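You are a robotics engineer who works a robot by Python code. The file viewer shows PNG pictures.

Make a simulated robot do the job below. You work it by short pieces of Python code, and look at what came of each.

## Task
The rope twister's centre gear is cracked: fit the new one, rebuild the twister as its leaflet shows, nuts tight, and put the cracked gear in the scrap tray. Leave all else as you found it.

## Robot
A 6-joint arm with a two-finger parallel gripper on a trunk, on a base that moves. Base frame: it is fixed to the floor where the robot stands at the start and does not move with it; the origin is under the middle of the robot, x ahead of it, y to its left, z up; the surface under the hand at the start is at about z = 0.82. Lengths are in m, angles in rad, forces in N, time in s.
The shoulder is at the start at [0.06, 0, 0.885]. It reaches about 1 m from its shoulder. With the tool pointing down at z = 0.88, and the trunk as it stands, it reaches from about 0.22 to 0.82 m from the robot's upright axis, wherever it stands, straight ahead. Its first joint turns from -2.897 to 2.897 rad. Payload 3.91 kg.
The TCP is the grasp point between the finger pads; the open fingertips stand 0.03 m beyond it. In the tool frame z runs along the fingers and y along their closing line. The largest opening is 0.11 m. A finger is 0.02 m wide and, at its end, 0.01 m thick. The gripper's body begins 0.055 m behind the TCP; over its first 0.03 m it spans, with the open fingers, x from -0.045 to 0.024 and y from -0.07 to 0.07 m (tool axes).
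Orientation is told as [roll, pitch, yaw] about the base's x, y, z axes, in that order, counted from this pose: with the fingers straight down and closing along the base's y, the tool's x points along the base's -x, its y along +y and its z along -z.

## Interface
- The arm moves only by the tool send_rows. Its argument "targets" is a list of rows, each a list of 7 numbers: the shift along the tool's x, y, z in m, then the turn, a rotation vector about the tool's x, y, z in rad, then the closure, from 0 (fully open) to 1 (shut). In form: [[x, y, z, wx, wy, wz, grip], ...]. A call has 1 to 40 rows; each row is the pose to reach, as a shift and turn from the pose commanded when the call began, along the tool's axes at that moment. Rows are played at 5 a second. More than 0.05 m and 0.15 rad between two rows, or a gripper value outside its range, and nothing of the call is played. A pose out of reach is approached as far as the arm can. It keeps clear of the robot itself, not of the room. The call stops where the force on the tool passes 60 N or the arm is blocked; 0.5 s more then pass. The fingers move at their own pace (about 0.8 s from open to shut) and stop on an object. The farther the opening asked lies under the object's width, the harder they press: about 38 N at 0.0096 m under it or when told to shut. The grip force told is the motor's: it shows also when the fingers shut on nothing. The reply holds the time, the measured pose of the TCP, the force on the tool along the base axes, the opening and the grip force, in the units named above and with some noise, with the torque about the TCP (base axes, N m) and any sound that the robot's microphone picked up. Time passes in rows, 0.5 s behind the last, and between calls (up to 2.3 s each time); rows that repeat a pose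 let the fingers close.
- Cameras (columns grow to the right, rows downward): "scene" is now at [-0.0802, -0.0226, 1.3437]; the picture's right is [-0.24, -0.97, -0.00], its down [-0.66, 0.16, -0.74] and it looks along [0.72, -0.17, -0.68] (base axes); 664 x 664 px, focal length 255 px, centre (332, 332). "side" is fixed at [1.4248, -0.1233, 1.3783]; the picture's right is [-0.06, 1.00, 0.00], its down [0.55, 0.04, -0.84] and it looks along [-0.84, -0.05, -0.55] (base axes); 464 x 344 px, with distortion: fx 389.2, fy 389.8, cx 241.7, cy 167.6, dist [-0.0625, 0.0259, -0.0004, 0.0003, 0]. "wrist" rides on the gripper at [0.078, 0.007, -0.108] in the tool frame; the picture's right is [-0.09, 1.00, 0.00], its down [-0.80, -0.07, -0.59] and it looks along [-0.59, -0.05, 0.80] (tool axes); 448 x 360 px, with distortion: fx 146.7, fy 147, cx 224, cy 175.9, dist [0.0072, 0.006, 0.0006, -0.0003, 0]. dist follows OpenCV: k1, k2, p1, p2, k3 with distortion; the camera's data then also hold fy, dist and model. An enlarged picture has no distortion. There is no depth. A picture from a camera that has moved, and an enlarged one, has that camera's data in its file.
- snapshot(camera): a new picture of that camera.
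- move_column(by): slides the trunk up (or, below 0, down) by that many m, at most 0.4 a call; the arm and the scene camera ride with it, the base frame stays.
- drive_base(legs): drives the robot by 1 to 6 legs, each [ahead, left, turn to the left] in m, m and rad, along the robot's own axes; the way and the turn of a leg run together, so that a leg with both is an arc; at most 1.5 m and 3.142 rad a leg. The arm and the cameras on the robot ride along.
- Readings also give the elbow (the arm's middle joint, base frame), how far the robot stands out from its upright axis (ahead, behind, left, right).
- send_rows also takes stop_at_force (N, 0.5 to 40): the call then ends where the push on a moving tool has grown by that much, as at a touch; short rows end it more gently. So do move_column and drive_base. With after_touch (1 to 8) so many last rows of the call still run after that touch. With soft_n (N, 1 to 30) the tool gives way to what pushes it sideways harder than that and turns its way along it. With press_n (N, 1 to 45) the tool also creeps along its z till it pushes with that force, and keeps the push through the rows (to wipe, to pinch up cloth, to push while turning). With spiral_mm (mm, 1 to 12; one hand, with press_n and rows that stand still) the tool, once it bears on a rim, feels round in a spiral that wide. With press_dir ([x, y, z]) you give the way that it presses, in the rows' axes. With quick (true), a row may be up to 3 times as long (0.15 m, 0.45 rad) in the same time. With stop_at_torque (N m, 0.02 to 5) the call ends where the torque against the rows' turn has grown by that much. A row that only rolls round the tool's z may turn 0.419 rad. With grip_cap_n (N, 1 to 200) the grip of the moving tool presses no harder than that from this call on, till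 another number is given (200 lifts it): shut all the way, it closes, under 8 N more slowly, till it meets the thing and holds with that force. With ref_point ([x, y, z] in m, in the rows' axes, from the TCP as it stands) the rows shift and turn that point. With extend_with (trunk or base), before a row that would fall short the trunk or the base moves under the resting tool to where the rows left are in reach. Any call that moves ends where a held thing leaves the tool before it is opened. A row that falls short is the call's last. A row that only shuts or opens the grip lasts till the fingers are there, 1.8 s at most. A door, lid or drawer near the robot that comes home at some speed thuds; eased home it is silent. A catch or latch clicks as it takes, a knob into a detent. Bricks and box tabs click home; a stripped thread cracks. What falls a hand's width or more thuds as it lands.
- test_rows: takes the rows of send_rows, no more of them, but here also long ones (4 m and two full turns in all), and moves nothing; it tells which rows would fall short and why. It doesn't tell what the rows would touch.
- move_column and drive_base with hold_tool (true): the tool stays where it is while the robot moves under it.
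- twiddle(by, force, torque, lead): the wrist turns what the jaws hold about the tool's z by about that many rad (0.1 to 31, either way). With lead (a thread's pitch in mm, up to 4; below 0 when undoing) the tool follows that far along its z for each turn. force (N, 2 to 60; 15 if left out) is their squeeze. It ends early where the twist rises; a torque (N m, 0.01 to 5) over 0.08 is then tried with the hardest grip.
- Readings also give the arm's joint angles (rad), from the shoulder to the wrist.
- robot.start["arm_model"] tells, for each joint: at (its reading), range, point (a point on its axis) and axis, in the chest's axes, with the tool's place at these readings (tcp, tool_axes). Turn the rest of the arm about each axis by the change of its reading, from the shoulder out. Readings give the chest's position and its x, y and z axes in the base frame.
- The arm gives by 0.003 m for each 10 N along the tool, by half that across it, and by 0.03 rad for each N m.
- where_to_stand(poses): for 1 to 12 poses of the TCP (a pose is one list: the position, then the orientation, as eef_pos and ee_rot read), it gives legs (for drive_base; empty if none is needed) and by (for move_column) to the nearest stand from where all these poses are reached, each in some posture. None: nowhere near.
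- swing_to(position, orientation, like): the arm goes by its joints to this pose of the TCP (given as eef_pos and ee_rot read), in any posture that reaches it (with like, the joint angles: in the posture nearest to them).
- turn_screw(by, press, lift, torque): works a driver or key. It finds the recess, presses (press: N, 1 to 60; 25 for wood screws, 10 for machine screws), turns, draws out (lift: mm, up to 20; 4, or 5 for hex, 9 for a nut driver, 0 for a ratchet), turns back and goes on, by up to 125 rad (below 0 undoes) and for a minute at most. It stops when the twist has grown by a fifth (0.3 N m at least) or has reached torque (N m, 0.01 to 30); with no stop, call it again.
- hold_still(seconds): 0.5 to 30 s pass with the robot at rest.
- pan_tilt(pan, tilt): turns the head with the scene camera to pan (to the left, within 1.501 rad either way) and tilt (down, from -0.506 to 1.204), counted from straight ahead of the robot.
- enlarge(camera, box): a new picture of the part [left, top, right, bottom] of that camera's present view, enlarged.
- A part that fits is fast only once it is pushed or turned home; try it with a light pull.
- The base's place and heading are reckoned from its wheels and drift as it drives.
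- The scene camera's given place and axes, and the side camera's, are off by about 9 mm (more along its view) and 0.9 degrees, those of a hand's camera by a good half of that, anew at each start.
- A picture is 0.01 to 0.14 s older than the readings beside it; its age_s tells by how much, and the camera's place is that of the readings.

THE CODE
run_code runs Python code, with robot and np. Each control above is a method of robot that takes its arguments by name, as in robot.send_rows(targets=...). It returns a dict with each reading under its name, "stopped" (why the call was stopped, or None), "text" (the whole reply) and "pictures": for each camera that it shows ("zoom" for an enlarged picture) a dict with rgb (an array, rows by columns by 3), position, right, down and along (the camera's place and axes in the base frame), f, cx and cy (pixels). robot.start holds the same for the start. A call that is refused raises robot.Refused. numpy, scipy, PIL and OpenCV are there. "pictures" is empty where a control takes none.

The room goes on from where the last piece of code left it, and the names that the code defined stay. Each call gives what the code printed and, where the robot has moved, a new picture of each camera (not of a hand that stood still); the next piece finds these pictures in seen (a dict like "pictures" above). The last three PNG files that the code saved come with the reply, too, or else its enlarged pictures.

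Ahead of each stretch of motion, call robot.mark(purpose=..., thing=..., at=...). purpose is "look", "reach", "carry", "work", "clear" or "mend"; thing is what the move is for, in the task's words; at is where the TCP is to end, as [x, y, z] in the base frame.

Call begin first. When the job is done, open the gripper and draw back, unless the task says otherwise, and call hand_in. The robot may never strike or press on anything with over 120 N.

Request:
begin()

```text
The code runs in /workdir/runs/start0.
time_s: 0.0
eef_pos: [0.2487, -0.2589, 1.0769]
ee_rot: [0.0, 0.001, 0.0]
force: [0.4, -0.5, 0.4]
torque: [0.0, -0.03, 0.0]
width: 0.1099
grasp_force: 0.0
joint angles: [0.735, 0.002, 0.0, 1.522, 0.0, 1.618, -0.735]
elbow: [0.0237, 0.0338, 1.3128]
trunk travel left (down, up): [-0.3, 0.24]
robot x, y, heading: [-0.0004, 0.003, 0.0]
stands out: [0.339, 0.28, 0.28, 0.329]
chest position: [-0.0003, -0.0014, 0.8852]
chest axes: [[1.0, 0.0, 0.0001], [0.0, 1.0, 0.0005], [-0.0001, -0.0005, 1.0]]
head pan, tilt: [-0.239, 0.744]
at 0 s; pictures: scene, wrist, side
```

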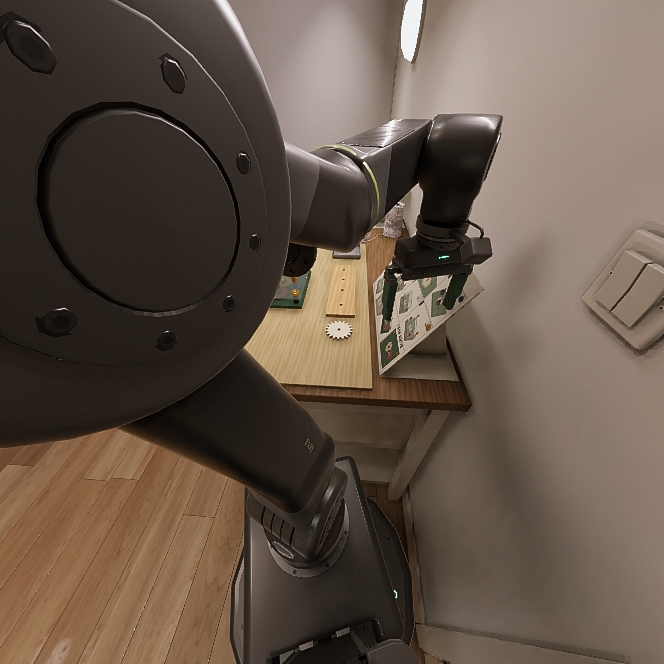

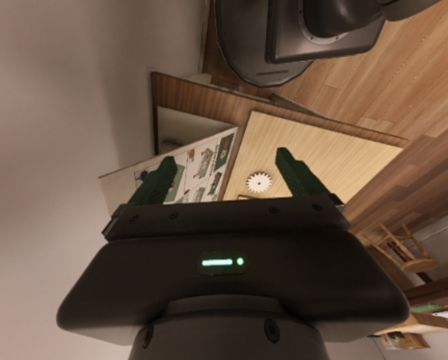

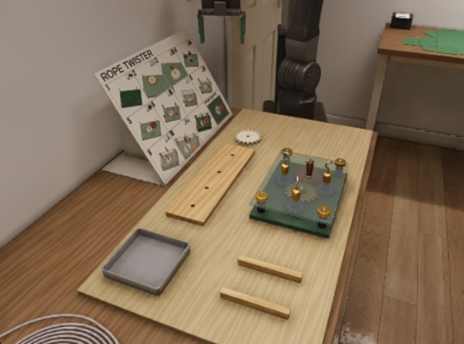

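```python
from PIL import Image
import cv2
def save(p,name,scale=1):
    im=Image.fromarray(p['rgb'] if isinstance(p,dict) else p)
    if scale!=1: im=im.resize((int(im.width*scale),int(im.height*scale)),Image.LANCZOS)
    im.save(name)
print({k:v for k,v in robot.start.items() if k not in('pictures','text')})
for k,p in robot.start['pictures'].items(): print(k,{a:b for a,b in p.items() if a!='rgb'})
r=robot.enlarge(camera='side',box=[85,25,245,190]); z=r['pictures']['zoom']; print(z['rgb'].shape,{a:b for a,b in z.items() if a!='rgb'}); save(z,'a.png',2)
r=robot.enlarge(camera='side',box=[235,135,365,245]); z=r['pictures']['zoom']; save(z,'b.png',2)
r=robot.enlarge(camera='scene',box=[360,250,490,385]); z=r['pictures']['zoom']; save(z,'c.png',1.5)
```

```text
{'stopped': None, 'time_s': 0.0, 'eef_pos': [0.2487, -0.2589, 1.0769], 'ee_rot': [0.0, 0.001, 0.0], 'force': [0.4, -0.5, 0.4], 'torque': [0.0, -0.03, 0.0], 'width': 0.1099, 'grasp_force': 0.0, 'joint angles': [0.735, 0.002, 0.0, 1.522, 0.0, 1.618, -0.735], 'elbow': [0.0237, 0.0338, 1.3128], 'trunk travel left (down, up)': [-0.3, 0.24], 'robot x, y, heading': [-0.0004, 0.003, 0.0], 'stands out': [0.339, 0.28, 0.28, 0.329], 'chest position': [-0.0003, -0.0014, 0.8852], 'chest axes': [[1.0, 0.0, 0.0001], [0.0, 1.0, 0.0005], [-0.0001, -0.0005, 1.0]], 'head pan, tilt': [-0.239, 0.744], 'arm_model': {'at': [0.73443, 0.00227, 0.0, 1.52158, 0.0, 1.61775, -0.73443], 'range': [[-2.86234, 2.86234], [-1.46608, 2.05949], [0.0, 0.0], [0.03491, 2.6529], [-2.86234, 2.86234], [-2.00713, 2.00713], [-3.00197, 3.00197]], 'point': [[0.0601, 0.0003, -0.1799], [0.0601, 0.0004, 0.0001], [0.0604, 0.0003, 0.1291], [0.0238, 0.0335, 0.4302], [0.1109, -0.0453, 0.3857], [0.2488, -0.2574, 0.3972], [0.2488, -0.2575, 0.3272]], 'axis': [[-0.0001, -0.0005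, -1.0], [0.6702, 0.7422, -0.0004], [0.0, 0.0, 0.0], [0.6702, 0.7422, -0.0004], [0.7414, -0.6694, 0.0471], [0.6702, 0.7422, -0.0005], [-0.0002, -0.0004, -1.0]], 'slides': [False, False, False, False, False, False, False], 'tcp': [0.2487, -0.2575, 0.1922], 'tool_axes': [[-1.0, -0.0001, 0.0002], [-0.0001, 1.0, -0.0004], [-0.0002, -0.0004, -1.0]]}}
scene {'position': array([-0.0802, -0.0226,  1.3437]), 'right': array([-2.371e-01, -9.715e-01, -5.000e-04]), 'down': array([-0.6573,  0.1607, -0.7363]), 'along': array([ 0.7154, -0.1742, -0.6766]), 'f': 254.7, 'cx': 332.0, 'cy': 332.0, 'age_s': 0.122}
wrist {'position': array([ 0.1711, -0.2526,  1.1851]), 'right': array([8.87e-02, 9.96e-01, 1.00e-04]), 'down': array([ 0.801 , -0.0714,  0.5944]), 'along': array([ 0.5921, -0.0527, -0.8042]), 'f': 146.7, 'cx': 224.0, 'cy': 175.9, 'fy': 147.0, 'dist': array([ 0.0072,  0.006 ,  0.0006, -0.0003,  0.    ]), 'model': 'radial', 'age_s': 0.131}
side {'position': array([ 1.4248, -0.1233,  1.3783]), 'right': array([-0.064 ,  0.9979,  0.    ]), 'down': array([ 0.5452,  0.035 , -0.8376]), 'along': array([-0.8359, -0.0536, -0.5463]), 'f': 389.2, 'cx': 241.7, 'cy': 167.6, 'fy': 389.8, 'dist': array([-0.0625,  0.0259, -0.0004,  0.0003,  0.    ]), 'model': 'radial', 'age_s': 0.108}
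(348, 464, 3) {'position': array([ 1.4248, -0.1233,  1.3783]), 'right': array([-0.064 ,  0.9979,  0.    ]), 'down': array([ 0.5452,  0.035 , -0.8376]), 'along': array([-0.8359, -0.0536, -0.5463]), 'f': 809.6, 'cx': 394.2, 'cy': 300.9, 'age_s': 0.108}
at 0 s; pictures: a.png, b.png, c.png
```

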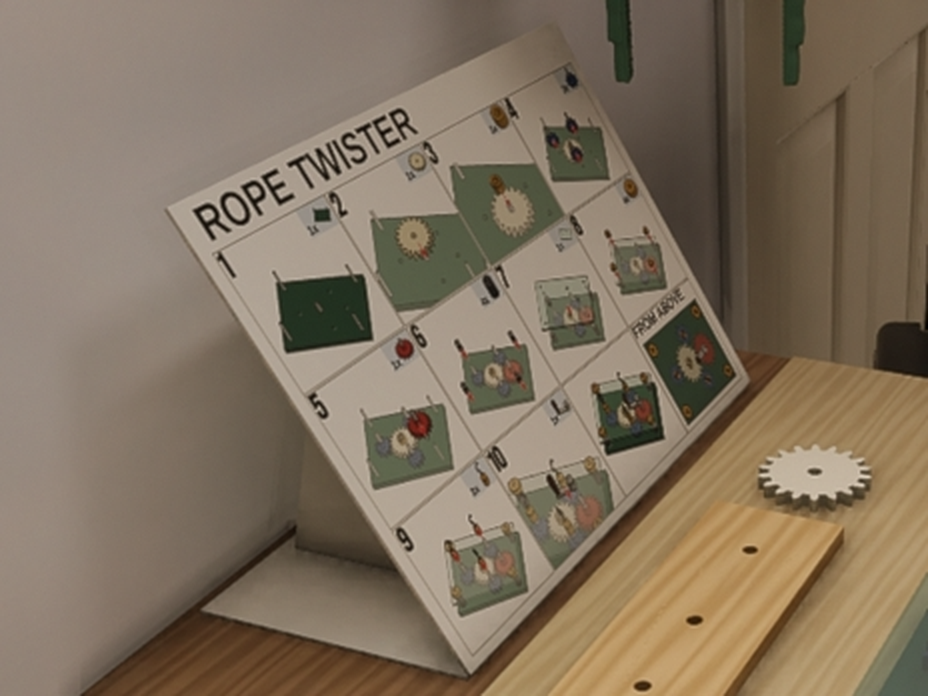

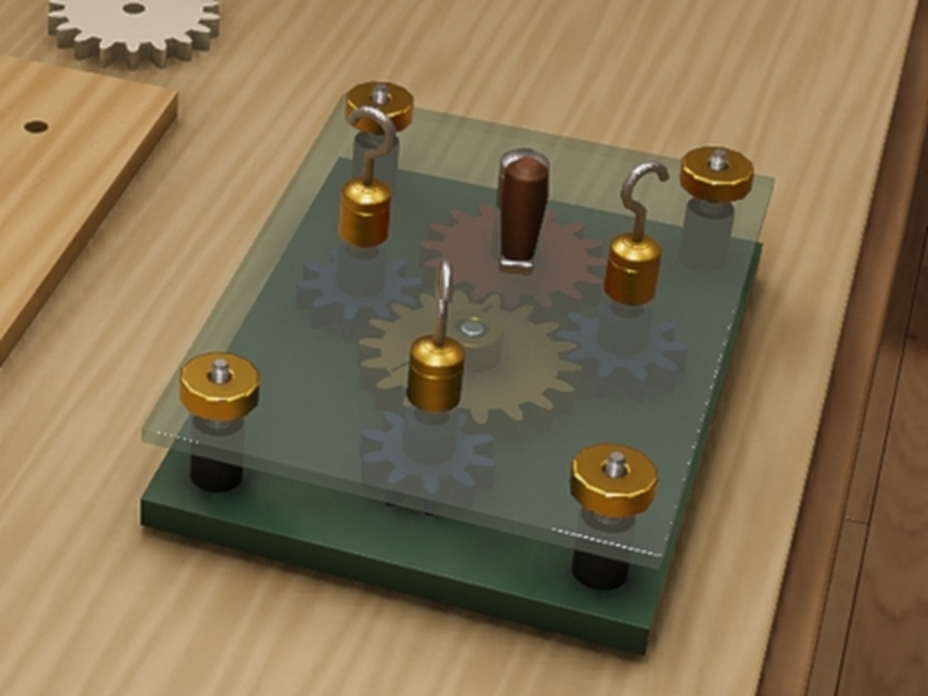

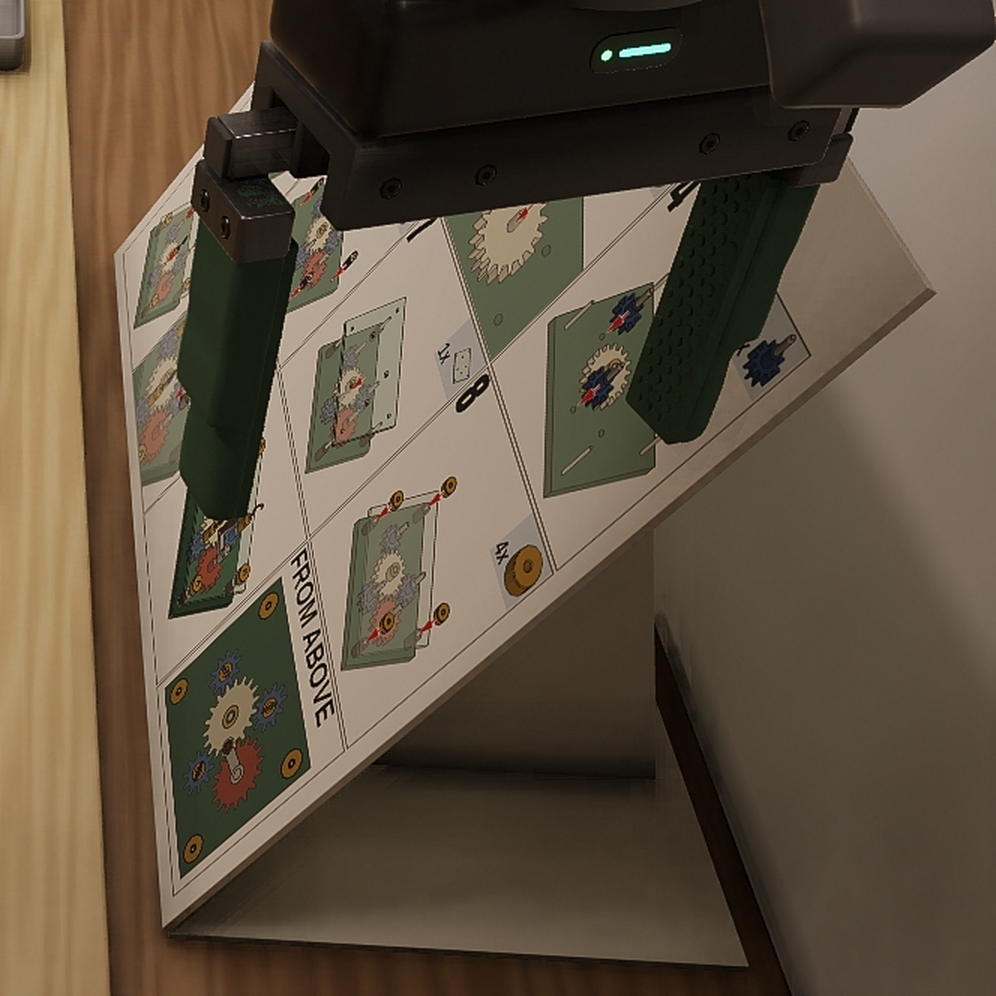

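```python
def zoom(cam,box):
    return robot.enlarge(camera=cam,box=[int(b) for b in box])['pictures']['zoom']
def ray(p,u,v):
    x=(u-p['cx'])/p['f']; y=(v-p['cy'])/p.get('fy',p['f'])
    if 'dist' in p:
        K=np.array([[p['f'],0,p['cx']],[0,p['fy'],p['cy']],[0,0,1]])
        x,y=cv2.undistortPoints(np.array([[[u,v]]],float),K,np.array(p['dist'],float))[0,0]
    d=np.array(p['along'])+x*np.array(p['right'])+y*np.array(p['down'])
    return np.array(p['position']),d/np.linalg.norm(d)
def onz(p,u,v,z):
    o,d=ray(p,u,v); return o+d*(z-o[2])/d[2]
def proj(p,X):
    X=np.asarray(X,float); d=X-np.array(p['position'])
    x=d@np.array(p['right'])/(d@np.array(p['along'])); y=d@np.array(p['down'])/(d@np.array(p['along']))
    if 'dist' in p:
        k1,k2,p1,p2,k3=p['dist']; r2=x*x+y*y; q=1+k1*r2+k2*r2*r2
        x,y=x*q+2*p1*x*y+p2*(r2+2*x*x), y*q+p1*(r2+2*y*y)+2*p2*x*y
    return np.stack([p['cx']+p['f']*x,p['cy']+p.get('fy',p['f'])*y],-1)
def tri(*obs):
    A=np.zeros((3,3));b=np.zeros(3);L=[]
    for p,u,v in obs:
        o,d=ray(p,u,v); M=np.eye(3)-np.outer(d,d); A+=M;b+=M@o;L.append((o,M))
    X=np.linalg.solve(A,b)
    return X,[round(float(np.linalg.norm(M@(X-o))),4) for o,M in L]
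np.set_printoptions(precision=4,suppress=True)
z0=zoom('side',[85,25,245,190])
corn=np.array([[165,208],[558,24],[750,382],[470,678]])/2
P3=[ray(z0,*c)[1] for c in corn]
W,H=1800,1300
dst=np.array([[0,0],[W,0],[W,H],[0,H]],np.float32)
acc=np.zeros((H,W,3));wt=np.zeros((H,W,1))
for x in range(90,215,36):
  for y in range(30,165,27):
    z=zoom('side',[x,y,x+76,y+57])
    src=np.array([proj(z,z0['position']+d) for d in P3],np.float32)
    M=cv2.getPerspectiveTransform(src,dst)
    acc+=cv2.warpPerspective(z['rgb'].astype(np.float32),M,(W,H),flags=cv2.INTER_LINEAR)
    wt+=cv2.warpPerspective(np.ones(z['rgb'].shape[:2],np.float32),M,(W,H),flags=cv2.INTER_LINEAR)[...,None]
im=np.clip(acc/np.maximum(wt,1e-3)*1.4,0,255).astype(np.uint8)
save(im,'a.png'); print(z['f'])
```

```text
2372.4
at 0 s; pictures: a.png
```

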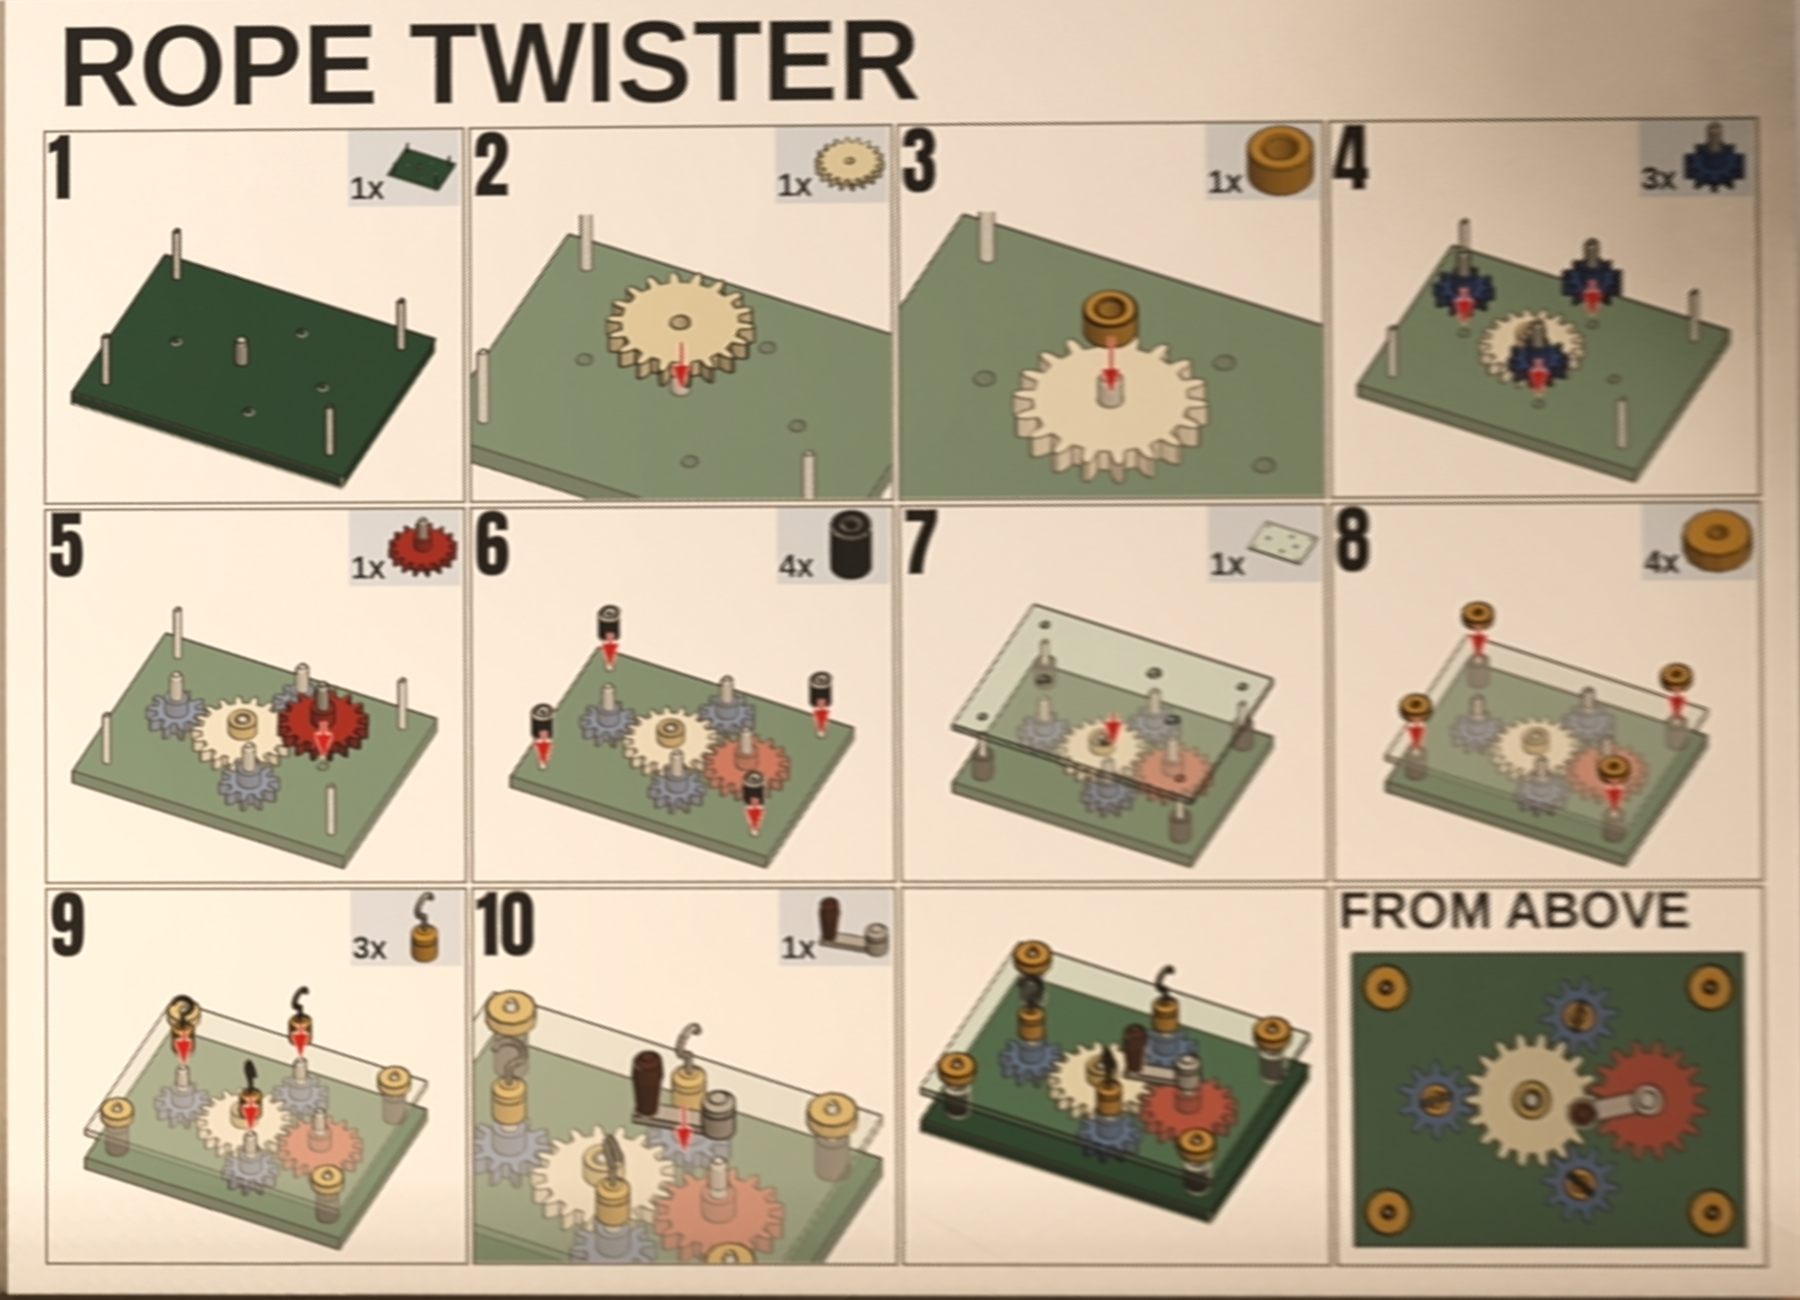

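```python
def mosaic(cam,box,S=6,step=None):
    # stitch 6x zooms into a virtual pinhole picture
    base=robot.snapshot(camera=cam)['pictures'][cam]
    h,w=base['rgb'].shape[:2]
    bw,bh=w/6.0,h/6.0
    l,t,r,b=box
    f=base['f']*S
    V={k:base[k] for k in('position','right','down','along')}
    V['f']=f;V['cx']=(base['cx']-l)*S;V['cy']=(base['cy']-t)*S
    W,H=int((r-l)*S),int((b-t)*S)
    acc=np.zeros((H,W,3));wt=np.zeros((H,W,1))
    nx=max(1,int(np.ceil((r-l-bw)/(bw*0.85)))+1); ny=max(1,int(np.ceil((b-t-bh)/(bh*0.85)))+1)
    for x in np.linspace(l,max(l,r-bw),nx):
      for y in np.linspace(t,max(t,b-bh),ny):
        x=min(x,w-bw-1);y=min(y,h-bh-1)
        z=zoom(cam,[x,y,x+bw+1,y+bh+1])
        s=f/z['f']
        M=np.array([[s,0,V['cx']-s*z['cx']],[0,s,V['cy']-s*z['cy']]])
        m=np.zeros(z['rgb'].shape[:2],np.float32); m[2:-2,2:-2]=1
        acc+=cv2.warpAffine(z['rgb'].astype(np.float32)*m[...,None],M,(W,H))
        wt+=cv2.warpAffine(m,M,(W,H))[...,None]
    V['rgb']=np.clip(acc/np.maximum(wt,1e-3),0,255).astype(np.uint8)
    return V
S0=mosaic('side',[230,120,370,250],S=9); save(S0,'a.png')
S1=mosaic('side',[70,100,390,340],S=4); save(S1,'b.png')
C0=mosaic('scene',[240,220,400,400],S=6); save(C0,'c.png')
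```

```text
at 0 s; pictures: a.png, b.png, c.png
```

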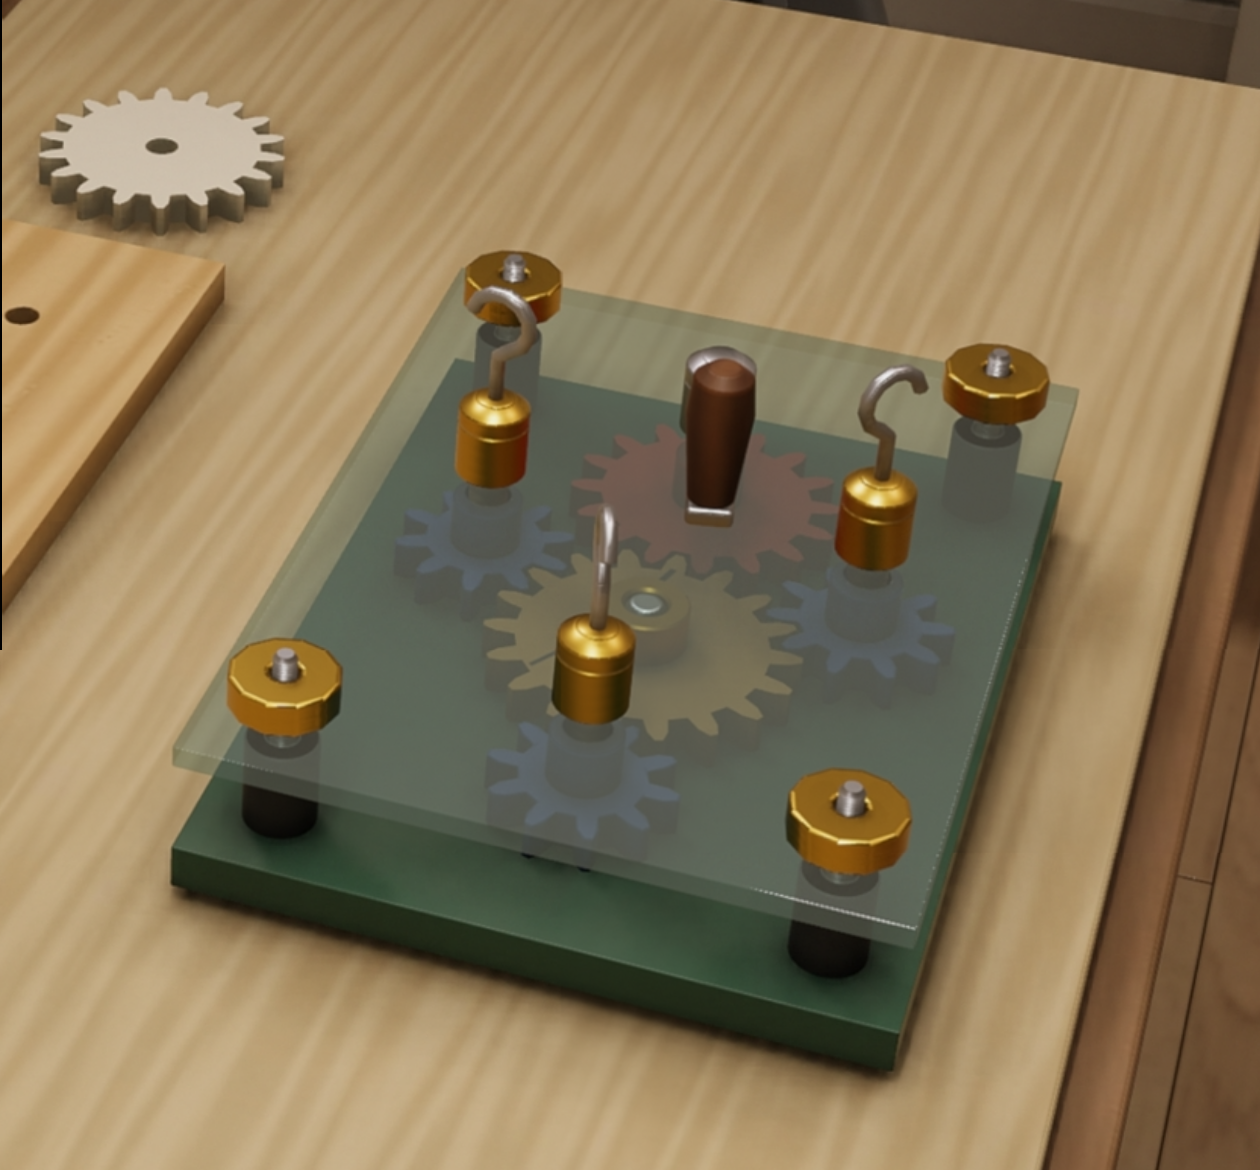

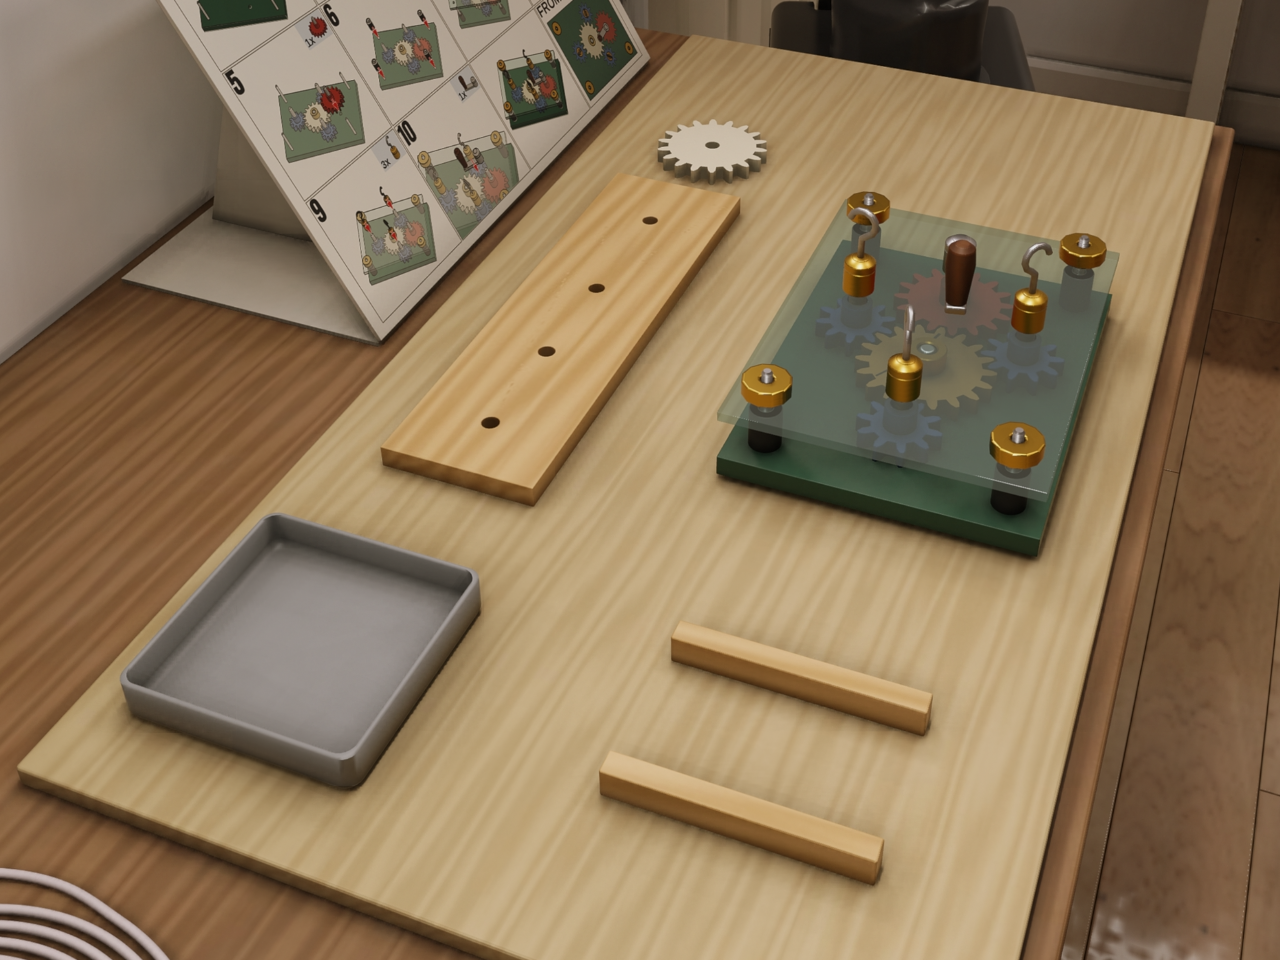

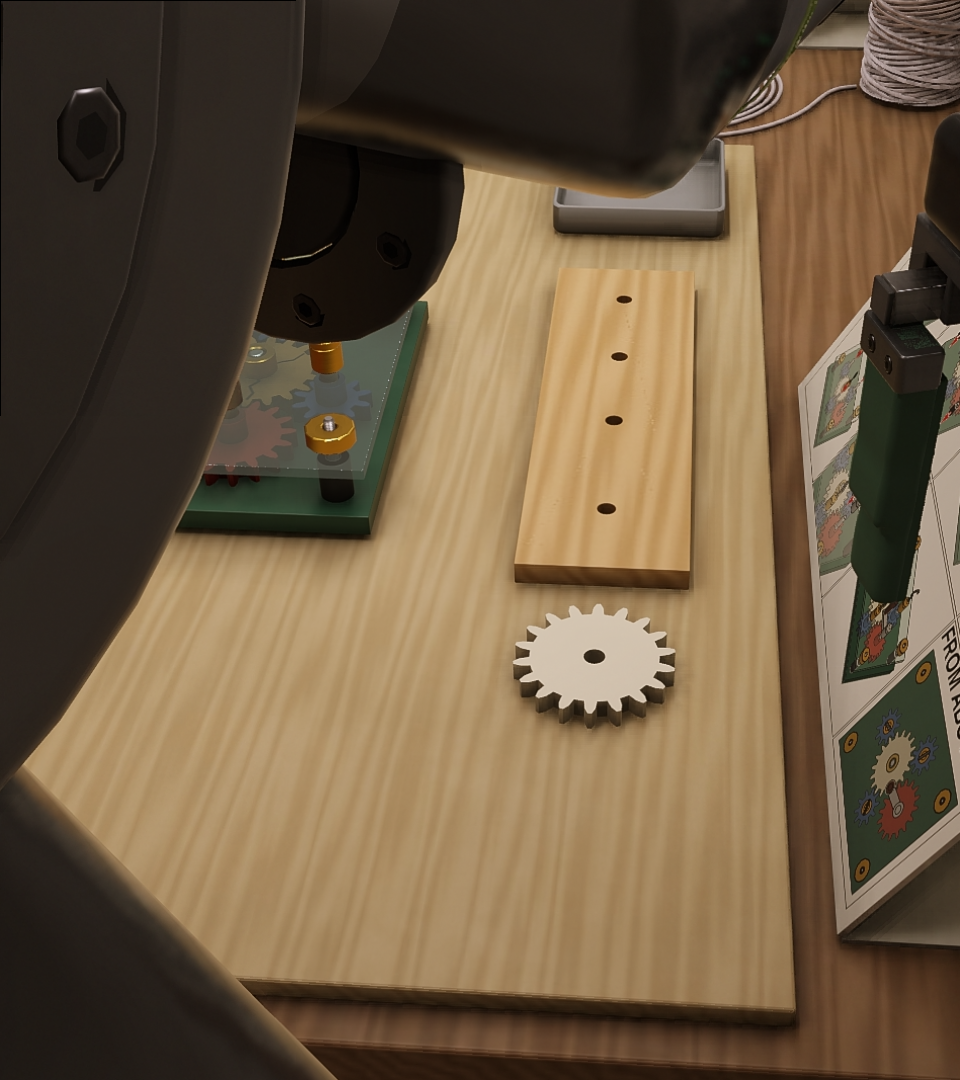

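```python
pairs={'gear':((S0,162,146),(C0,594,656)),
'h1':((S1,650,220),(C0,606,508)),'h2':((S1,597,288),(C0,614,420)),'h3':((S1,546,351),(C0,619,356)),'h4':((S1,490,422),(C0,624,299)),
'mat1':((S1,690,36),(C0,795,1011)),'mat2':((S1,19,768),(C0,752,146)),
'stud':((S0,514,259),(C0,329,419)),'b1':((S0,456,359),(C0,371,517)),'b2':((S0,172,848),(C0,428,302)),
'post':((S0,646,603),(C0,257,352)),'rk1':((S1,740,199),(C0,515,564)),'rk2':((S1,382,449),(C0,694,272)),'rk3':((S1,533,490),(C0,559,268))}
for k,v in pairs.items(): print(k,*tri(*v))
W0=mosaic('wrist',[140,90,400,230],S=5); save(W0,'a.png')
```

```text
gear [ 0.4492 -0.1701  0.8486] [0.0023, 0.0023]
h1 [ 0.5592 -0.2055  0.8517] [0.0028, 0.0028]
h2 [ 0.6402 -0.2317  0.8516] [0.0034, 0.0034]
h3 [ 0.7071 -0.2535  0.8518] [0.0033, 0.0033]
h4 [ 0.7735 -0.275   0.852 ] [0.0037, 0.0037]
mat1 [ 0.2406 -0.1979  0.8368] [0.0014, 0.0014]
mat2 [ 1.0014 -0.4416  0.8383] [0.0054, 0.0054]
stud [ 0.6047 -0.0677  0.9015] [0.002, 0.002]
b1 [ 0.5795 -0.0811  0.8537] [0.003, 0.003]
b2 [ 0.798  -0.1512  0.8538] [0.0033, 0.0033]
post [ 0.7254 -0.0384  0.8758] [0.0024, 0.0024]
rk1 [ 0.5262 -0.1479  0.8501] [0.0027, 0.0027]
rk2 [ 0.7976 -0.3293  0.851 ] [0.0046, 0.0046]
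rk3 [ 0.8258 -0.2443  0.851 ] [0.004, 0.004]
at 0 s; pictures: a.png
```

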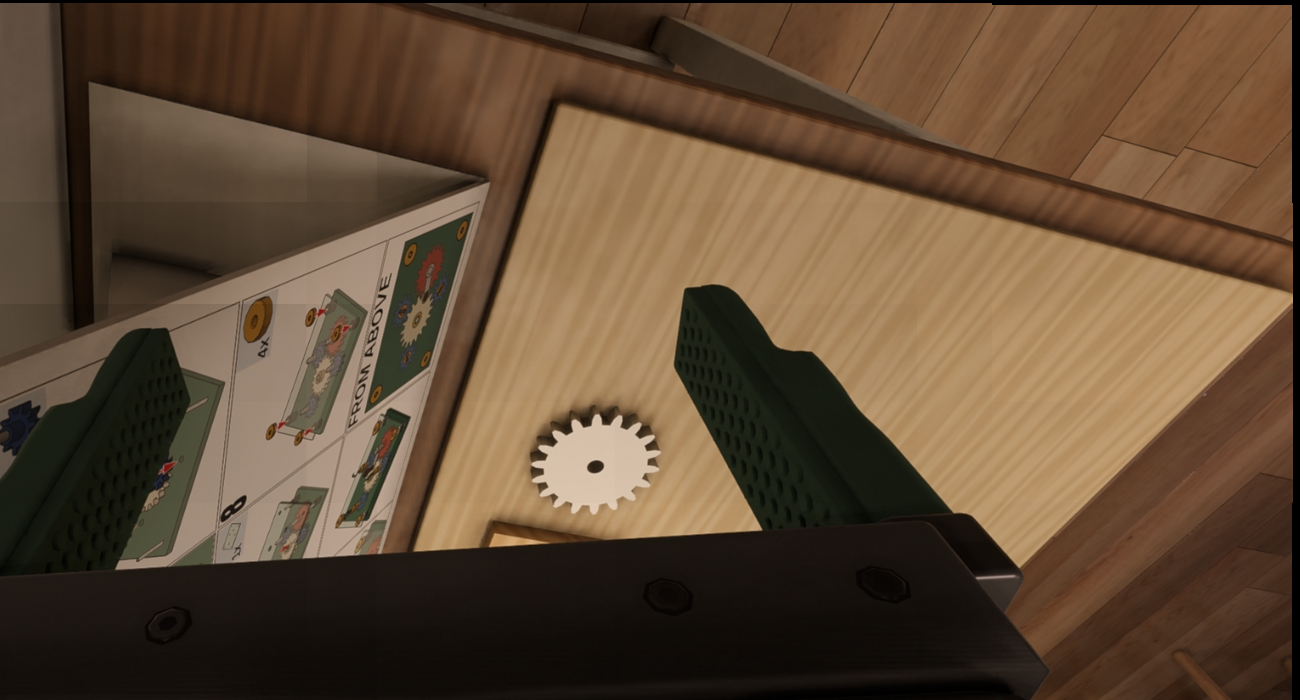

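```python
th=np.radians(-17.76); U=np.array([np.cos(th),np.sin(th),0]); Vv=np.array([-np.sin(th),np.cos(th),0]); O=np.array([0.2406,-0.1979,0])
def uv(X): return np.round([(X-O)@U,(X-O)@Vv,X[2]],4)
# side-only plane heights: adjust with rays
for n,(p,u,v,z) in dict(mat1=(S1,690,36,.837),mat2=(S1,19,768,.837),mat3=(S1,1213,122,.837),mat4=(S1,1022,958,.837),tab=(S1,1234,128,.825),
  b1=(S0,456,359,.853),b2=(S0,172,848,.853),b3=(S0,897,1034,.853),b4=(S0,1061,482,.853),
  s1=(S0,514,259,.901),s2=(S0,286,653,.901),s3=(S0,852,786,.901),s4=(S0,999,353,.901),
  r1a=(S1,672,660,.837),r1b=(S1,924,735,.837),r2a=(S1,601,794,.837),r2b=(S1,874,884,.837),
  t1=(S1,274,514,.86),t2=(S1,479,572,.86),t3=(S1,350,762,.86),t4=(S1,121,680,.86),gear=(S0,162,146,.848),h1=(S1,650,220,.851),h4=(S1,490,422,.851)).items():
    X=onz(p,u,v,z); print(n,X,uv(X))
print('robot',uv(np.zeros(3)),'sidecam',uv(S0['position']))
save(zoom('side',[232,0,464,174]),'a.png',2)
save(mosaic('scene',[0,360,500,664],S=2.5),'b.png')
save(mosaic('wrist',[200,0,448,360],S=3),'c.png')
```

```text
mat1 [ 0.242  -0.1965  0.837 ] [0.0009 0.0018 0.837 ]
mat2 [ 1.0031 -0.4361  0.837 ] [0.7988 0.0057 0.837 ]
mat3 [0.3694 0.202  0.837 ] [0.0006 0.4202 0.837 ]
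mat4 [ 1.0651 -0.0189  0.837 ] [0.7306 0.422  0.837 ]
tab [0.3548 0.223  0.825 ] [-0.0196  0.4357  0.825 ]
b1 [ 0.5788 -0.0781  0.853 ] [0.2855 0.2173 0.853 ]
b2 [ 0.7978 -0.148   0.853 ] [0.5154 0.2175 0.853 ]
b3 [0.8501 0.012  0.853 ] [0.5164 0.3858 0.853 ]
b4 [0.6309 0.0826 0.853 ] [0.2861 0.3862 0.853 ]
s1 [ 0.6041 -0.0656  0.901 ] [0.3058 0.2369 0.901 ]
s2 [ 0.785  -0.1232  0.901 ] [0.4957 0.2372 0.901 ]
s3 [ 0.8251 -0.0004  0.901 ] [0.4964 0.3664 0.901 ]
s4 [0.6442 0.0576 0.901 ] [0.3064 0.3665 0.901 ]
r1a [ 0.9244 -0.1622  0.837 ] [0.6403 0.2426 0.837 ]
r1b [ 0.9605 -0.0493  0.837 ] [0.6403 0.3611 0.837 ]
r2a [ 1.0005 -0.1866  0.837 ] [0.7203 0.2426 0.837 ]
r2b [ 1.0365 -0.0738  0.837 ] [0.7201 0.361  0.837 ]
t1 [ 0.8635 -0.3626  0.86  ] [0.6434 0.0331 0.86  ]
t2 [ 0.8969 -0.255   0.86  ] [0.6424 0.1458 0.86  ]
t3 [ 1.0094 -0.2885  0.86  ] [0.7598 0.1482 0.86  ]
t4 [ 0.9724 -0.3985  0.86  ] [0.7581 0.0322 0.86  ]
gear [ 0.4491 -0.1679  0.848 ] [0.1894 0.0922 0.848 ]
h1 [ 0.5594 -0.2028  0.851 ] [0.3052 0.0925 0.851 ]
h4 [ 0.7742 -0.2714  0.851 ] [0.5306 0.0928 0.851 ]
robot [-0.2895  0.1151  0.    ] sidecam [1.105  0.4323 1.3783]
at 0 s; pictures: a.png, b.png, c.png
```

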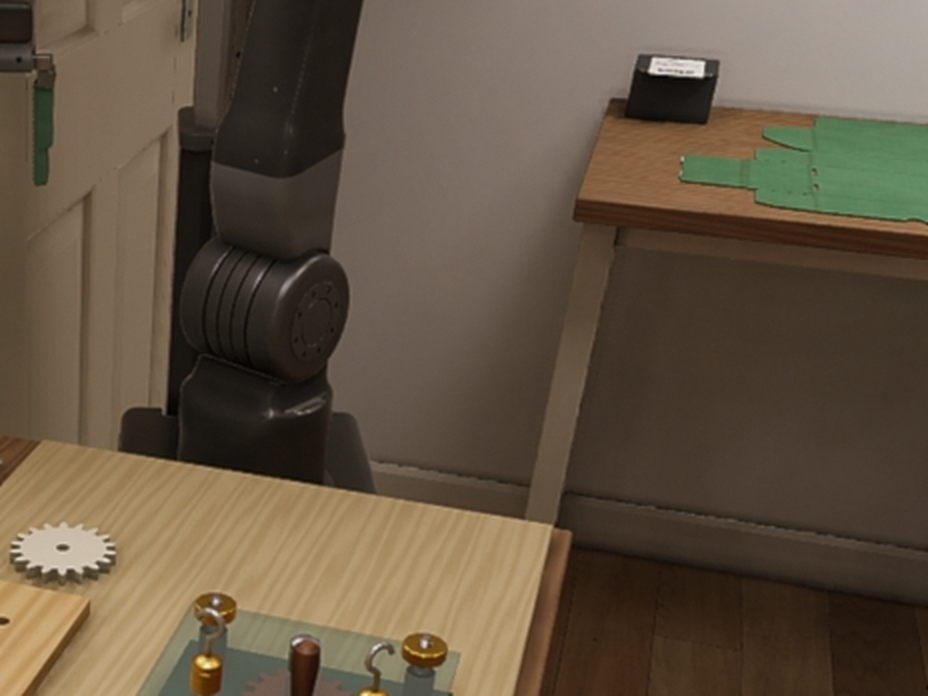

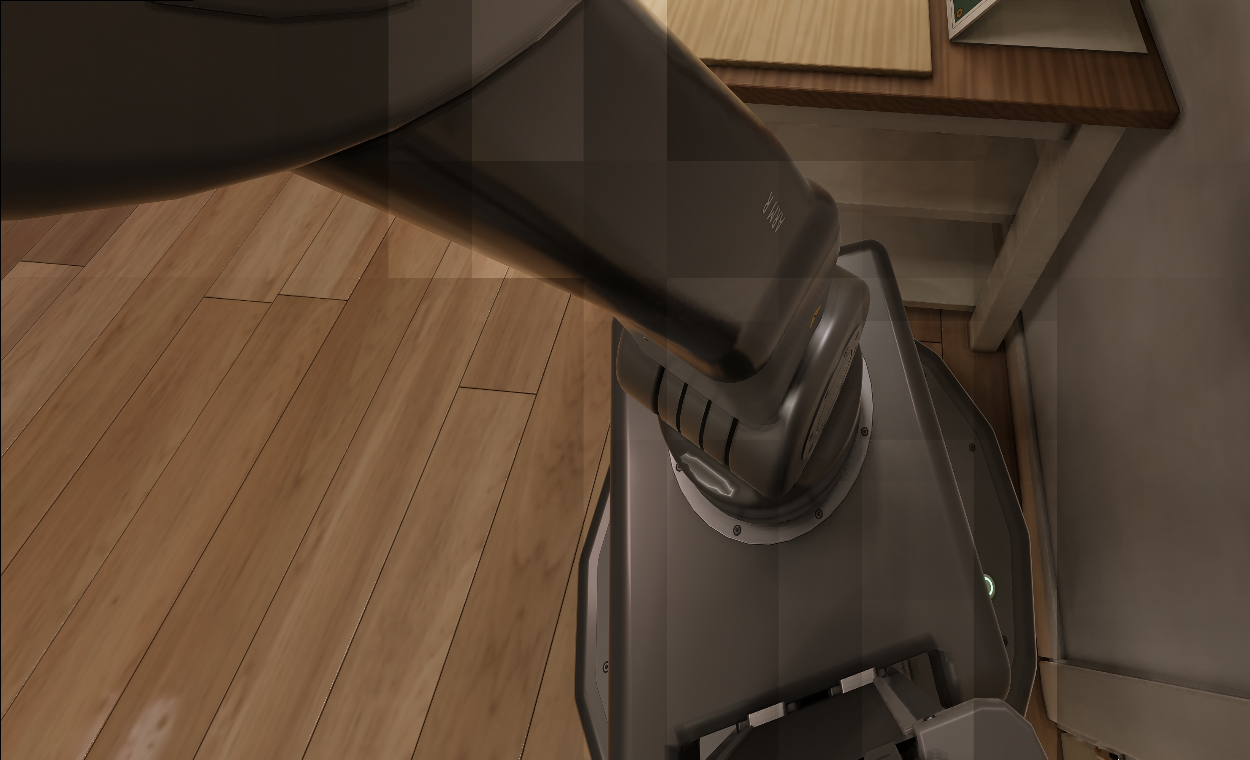

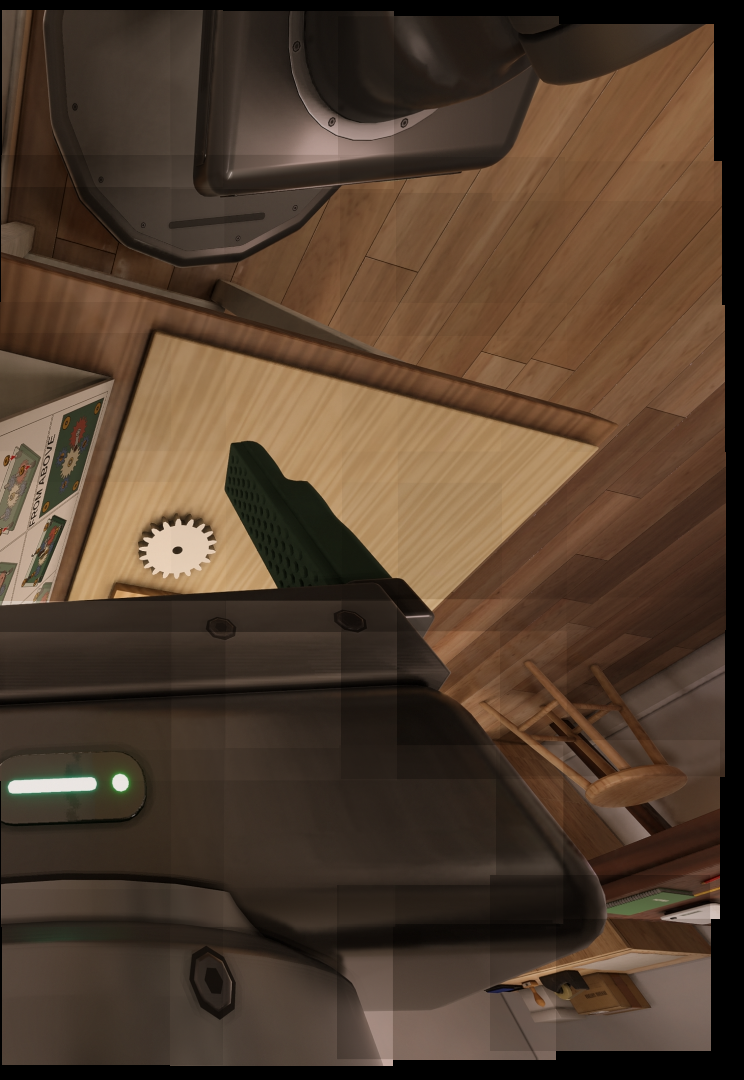

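```python
sd=robot.start['pictures']['side']; wr=robot.start['pictures']['wrist']
for n,(u,v,z) in dict(t2c_75=(376,51,.75),t2c_85=(376,51,.85),t2r=(463,58,.75),wallfloor=(420,143,0),wallfloor2=(463,151,0)).items(): print(n,uv(onz(sd,u,v,z)))
Wm=mosaic('wrist',[200,0,448,360],S=3)
for u,v in [(485,703),(527,662),(596,665),(725,630)]: print('stool',uv(onz(Wm,u,v,0)))
print('leg',uv(onz(Wm,215,290,0)))
from scipy.spatial.transform import Rotation as Rot
from scipy.optimize import least_squares
AM=robot.start['arm_model']; q0=np.array(AM['at']); RNG=np.array(AM['range'])
def fk(q,pts=False):
    R=np.eye(3);t=np.zeros(3);P=[]
    for i in range(7):
        a=np.array(AM['axis'][i]);p=np.array(AM['point'][i])
        P.append(R@p+t)
        if np.linalg.norm(a)<.5: continue
        Ri=Rot.from_rotvec(a/np.linalg.norm(a)*(q[i]-q0[i])).as_matrix()
        t=t+R@(p-Ri@p); R=R@Ri
    X=R@np.array(AM['tcp'])+t; Rt=R@np.array(AM['tool_axes']).T
    return (X,Rt,np.array(P)) if pts else (X,Rt)
idx=[0,1,3,4,5,6]
def ik(X,R,qs):
    def f(x):
        q=np.zeros(7);q[idx]=x;a,b=fk(q)
        return np.r_[a-X,0.3*Rot.from_matrix(b@R.T).as_rotvec()]
    x0=np.clip(np.array(qs)[idx],RNG[idx,0]+1e-3,RNG[idx,1]-1e-3)
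    s=least_squares(f,x0,bounds=(RNG[idx,0],RNG[idx,1]))
    q=np.zeros(7);q[idx]=s.x
    return q,np.linalg.norm(s.fun)
for q4 in (0.035,0.5,2.0,2.3,2.65):
    q=np.zeros(7);q[3]=q4;X,R,P=fk(q,True);print(q4,np.linalg.norm(P[5]-P[1]),P[3],P[5],X)
```

```text
t2c_75 [-1.1716  0.3433  0.75  ]
t2c_85 [-0.8092  0.3574  0.85  ]
t2r [-1.2324  0.7963  0.75  ]
wallfloor [-1.6399  0.7478  0.    ]
wallfloor2 [-1.6325  1.0377  0.    ]
stool [1.3848 2.2582 0.    ]
stool [1.0783 2.1969 0.    ]
stool [1.0301 2.5071 0.    ]
stool [0.7281 2.808  0.    ]
leg [0.0399 0.2976 0.    ]
0.035 0.7907970460127758 [0.0102 0.0007 0.4301] [ 0.0728 -0.0643  0.7881] [ 0.0801 -0.0642  0.993 ]
0.5 0.7437252315895382 [0.0102 0.0007 0.4301] [ 0.2267 -0.0643  0.722 ] [ 0.325  -0.0642  0.9019]
2.0 0.35368717453493764 [0.0102 0.0007 0.4301] [ 0.3166 -0.0645  0.2348] [ 0.503  -0.0646  0.1494]
2.3 0.24867859425215882 [0.0102 0.0007 0.4301] [ 0.2452 -0.0646  0.1529] [ 0.398  -0.0646  0.0163]
2.65 0.1337764782601927 [0.0102 0.0007 0.4301] [ 0.1359 -0.0646  0.0891] [ 0.2326 -0.0647 -0.0916]
at 0 s; pictures: 158_zoom.png, 159_zoom.png, 160_zoom.png
```

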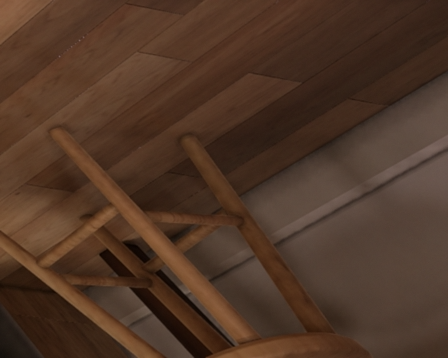

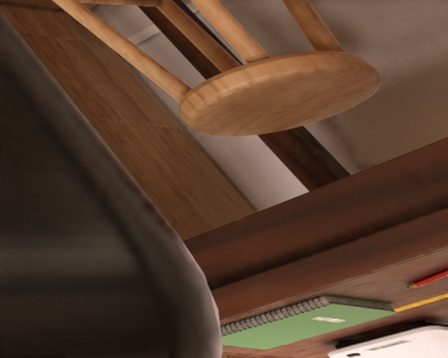

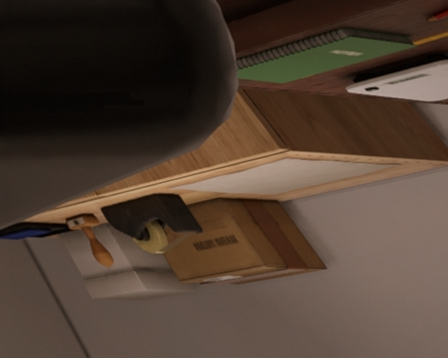

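```python
R0=np.diag([-1.,1,-1])
def Rof(e): return Rot.from_euler('xyz',e).as_matrix()@R0
def eof(R): return Rot.from_matrix(R@R0.T).as_euler('xyz')
def Rz(a): return Rot.from_rotvec([0,0,a]).as_matrix()
def P(u,v,z): return O+u*U+v*Vv+np.array([0,0,z])
Z=np.array([0,0,1.])
aF=np.arctan2(-Vv[1],-Vv[0])
def Rdown(a=0): return Rz(aF+a)@R0
def Rlevel(s=1):
    z=-Vv;y=s*Z;return np.array([np.cross(y,z),y,z]).T
def evalstand(us,vs,off,dz):
    h=aF+off; Rh=Rz(h); ax=P(us,vs,0)-Rh@np.array([.06,0,0]); ch=ax+Z*(0.885+dz)
    out={}
    for n,X,R in [('gear',P(.189,.092,.868),Rdown(0)),('gearup',P(.189,.092,.95),Rdown(0)),('tray',P(.69,.10,.88),Rdown(0)),('ctr',P(.41,.30,.88),Rdown(0)),('nut',P(.496,.366,.92),Rdown(0)),
                  ('pl+',P(.401,.385,.883),Rlevel(1)),('pl-',P(.401,.385,.883),Rlevel(-1)),('plb+',P(.401,.43,.883),Rlevel(1)),('rl+',P(.672,.41,.86),Rlevel(1)),('rlb+',P(.672,.455,.86),Rlevel(1))]:
        Xl=Rh.T@(X-ch);Rl=Rh.T@R
        best=None
        for q7 in(-1.5,0,1.5):
            qs=[off,.4,0,1.3,0,1.4,q7] if n[:2] not in('pl','rl') else [off,.3,0,2.3,0,-1.0,q7]
            q,e=ik(Xl,Rl,qs)
            if best is None or e<best[1]-1e-5: best=(q,e)
        print('  ',n,np.round(best[0][idx],2),round(best[1],4))
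    return ax,h
for dz in(0,.1):
    print(dz); print(evalstand(.43,.79,np.radians(55),dz))
```

```text
0
   gear [ 1.2   1.16  0.36  0.    1.62 -0.24] 0.0
   gearup [ 1.2   1.17  0.1   0.    1.87 -0.24] 0.0
   tray [0.51 1.15 0.34 0.   1.65 0.45] 0.0
   ctr [0.87 0.54 1.45 0.   1.15 0.09] 0.0
   nut [0.65 0.37 1.58 0.   1.19 0.31] 0.0
   pl+ [ 0.78  0.71  2.4   0.18 -1.54  1.57] 0.0
   pl- [ 0.78  0.71  2.4   0.18 -1.54 -1.58] 0.0
   plb+ [ 0.73  0.77  2.52  0.23 -1.72  1.61] 0.0
   rl+ [-0.09  0.75  1.99  1.08 -1.38  1.22] 0.0
   rlb+ [-0.21  0.74  2.05  1.19 -1.43  1.25] 0.0
(array([0.8548, 0.4711, 0.    ]), np.float64(-0.9208357133522083))
0.1
   gear [ 1.2   1.23  0.5   0.    1.42 -0.24] 0.0
   gearup [ 1.2   1.17  0.39  0.    1.58 -0.24] 0.0
   tray [0.51 1.21 0.5  0.   1.43 0.45] 0.0
   ctr [0.87 0.69 1.55 0.   0.9  0.09] 0.0
   nut [0.65 0.52 1.71 0.   0.92 0.31] 0.0
   pl+ [ 0.78  1.17  2.33  0.19 -1.92  1.64] 0.0
   pl- [ 0.78  1.17  2.33  0.19 -1.92 -1.5 ] 0.0
   plb+ [ 0.72  1.22  2.42  0.29 -2.01  1.7 ] 0.0175
   rl+ [-0.09  1.08  1.93  1.05 -1.51  1.46] 0.0
   rlb+ [-0.21  1.1   1.98  1.17 -1.54  1.51] 0.0
(array([0.8548, 0.4711, 0.    ]), np.float64(-0.9208357133522083))
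at 0 s; pictures: none, as the robot has not moved
```

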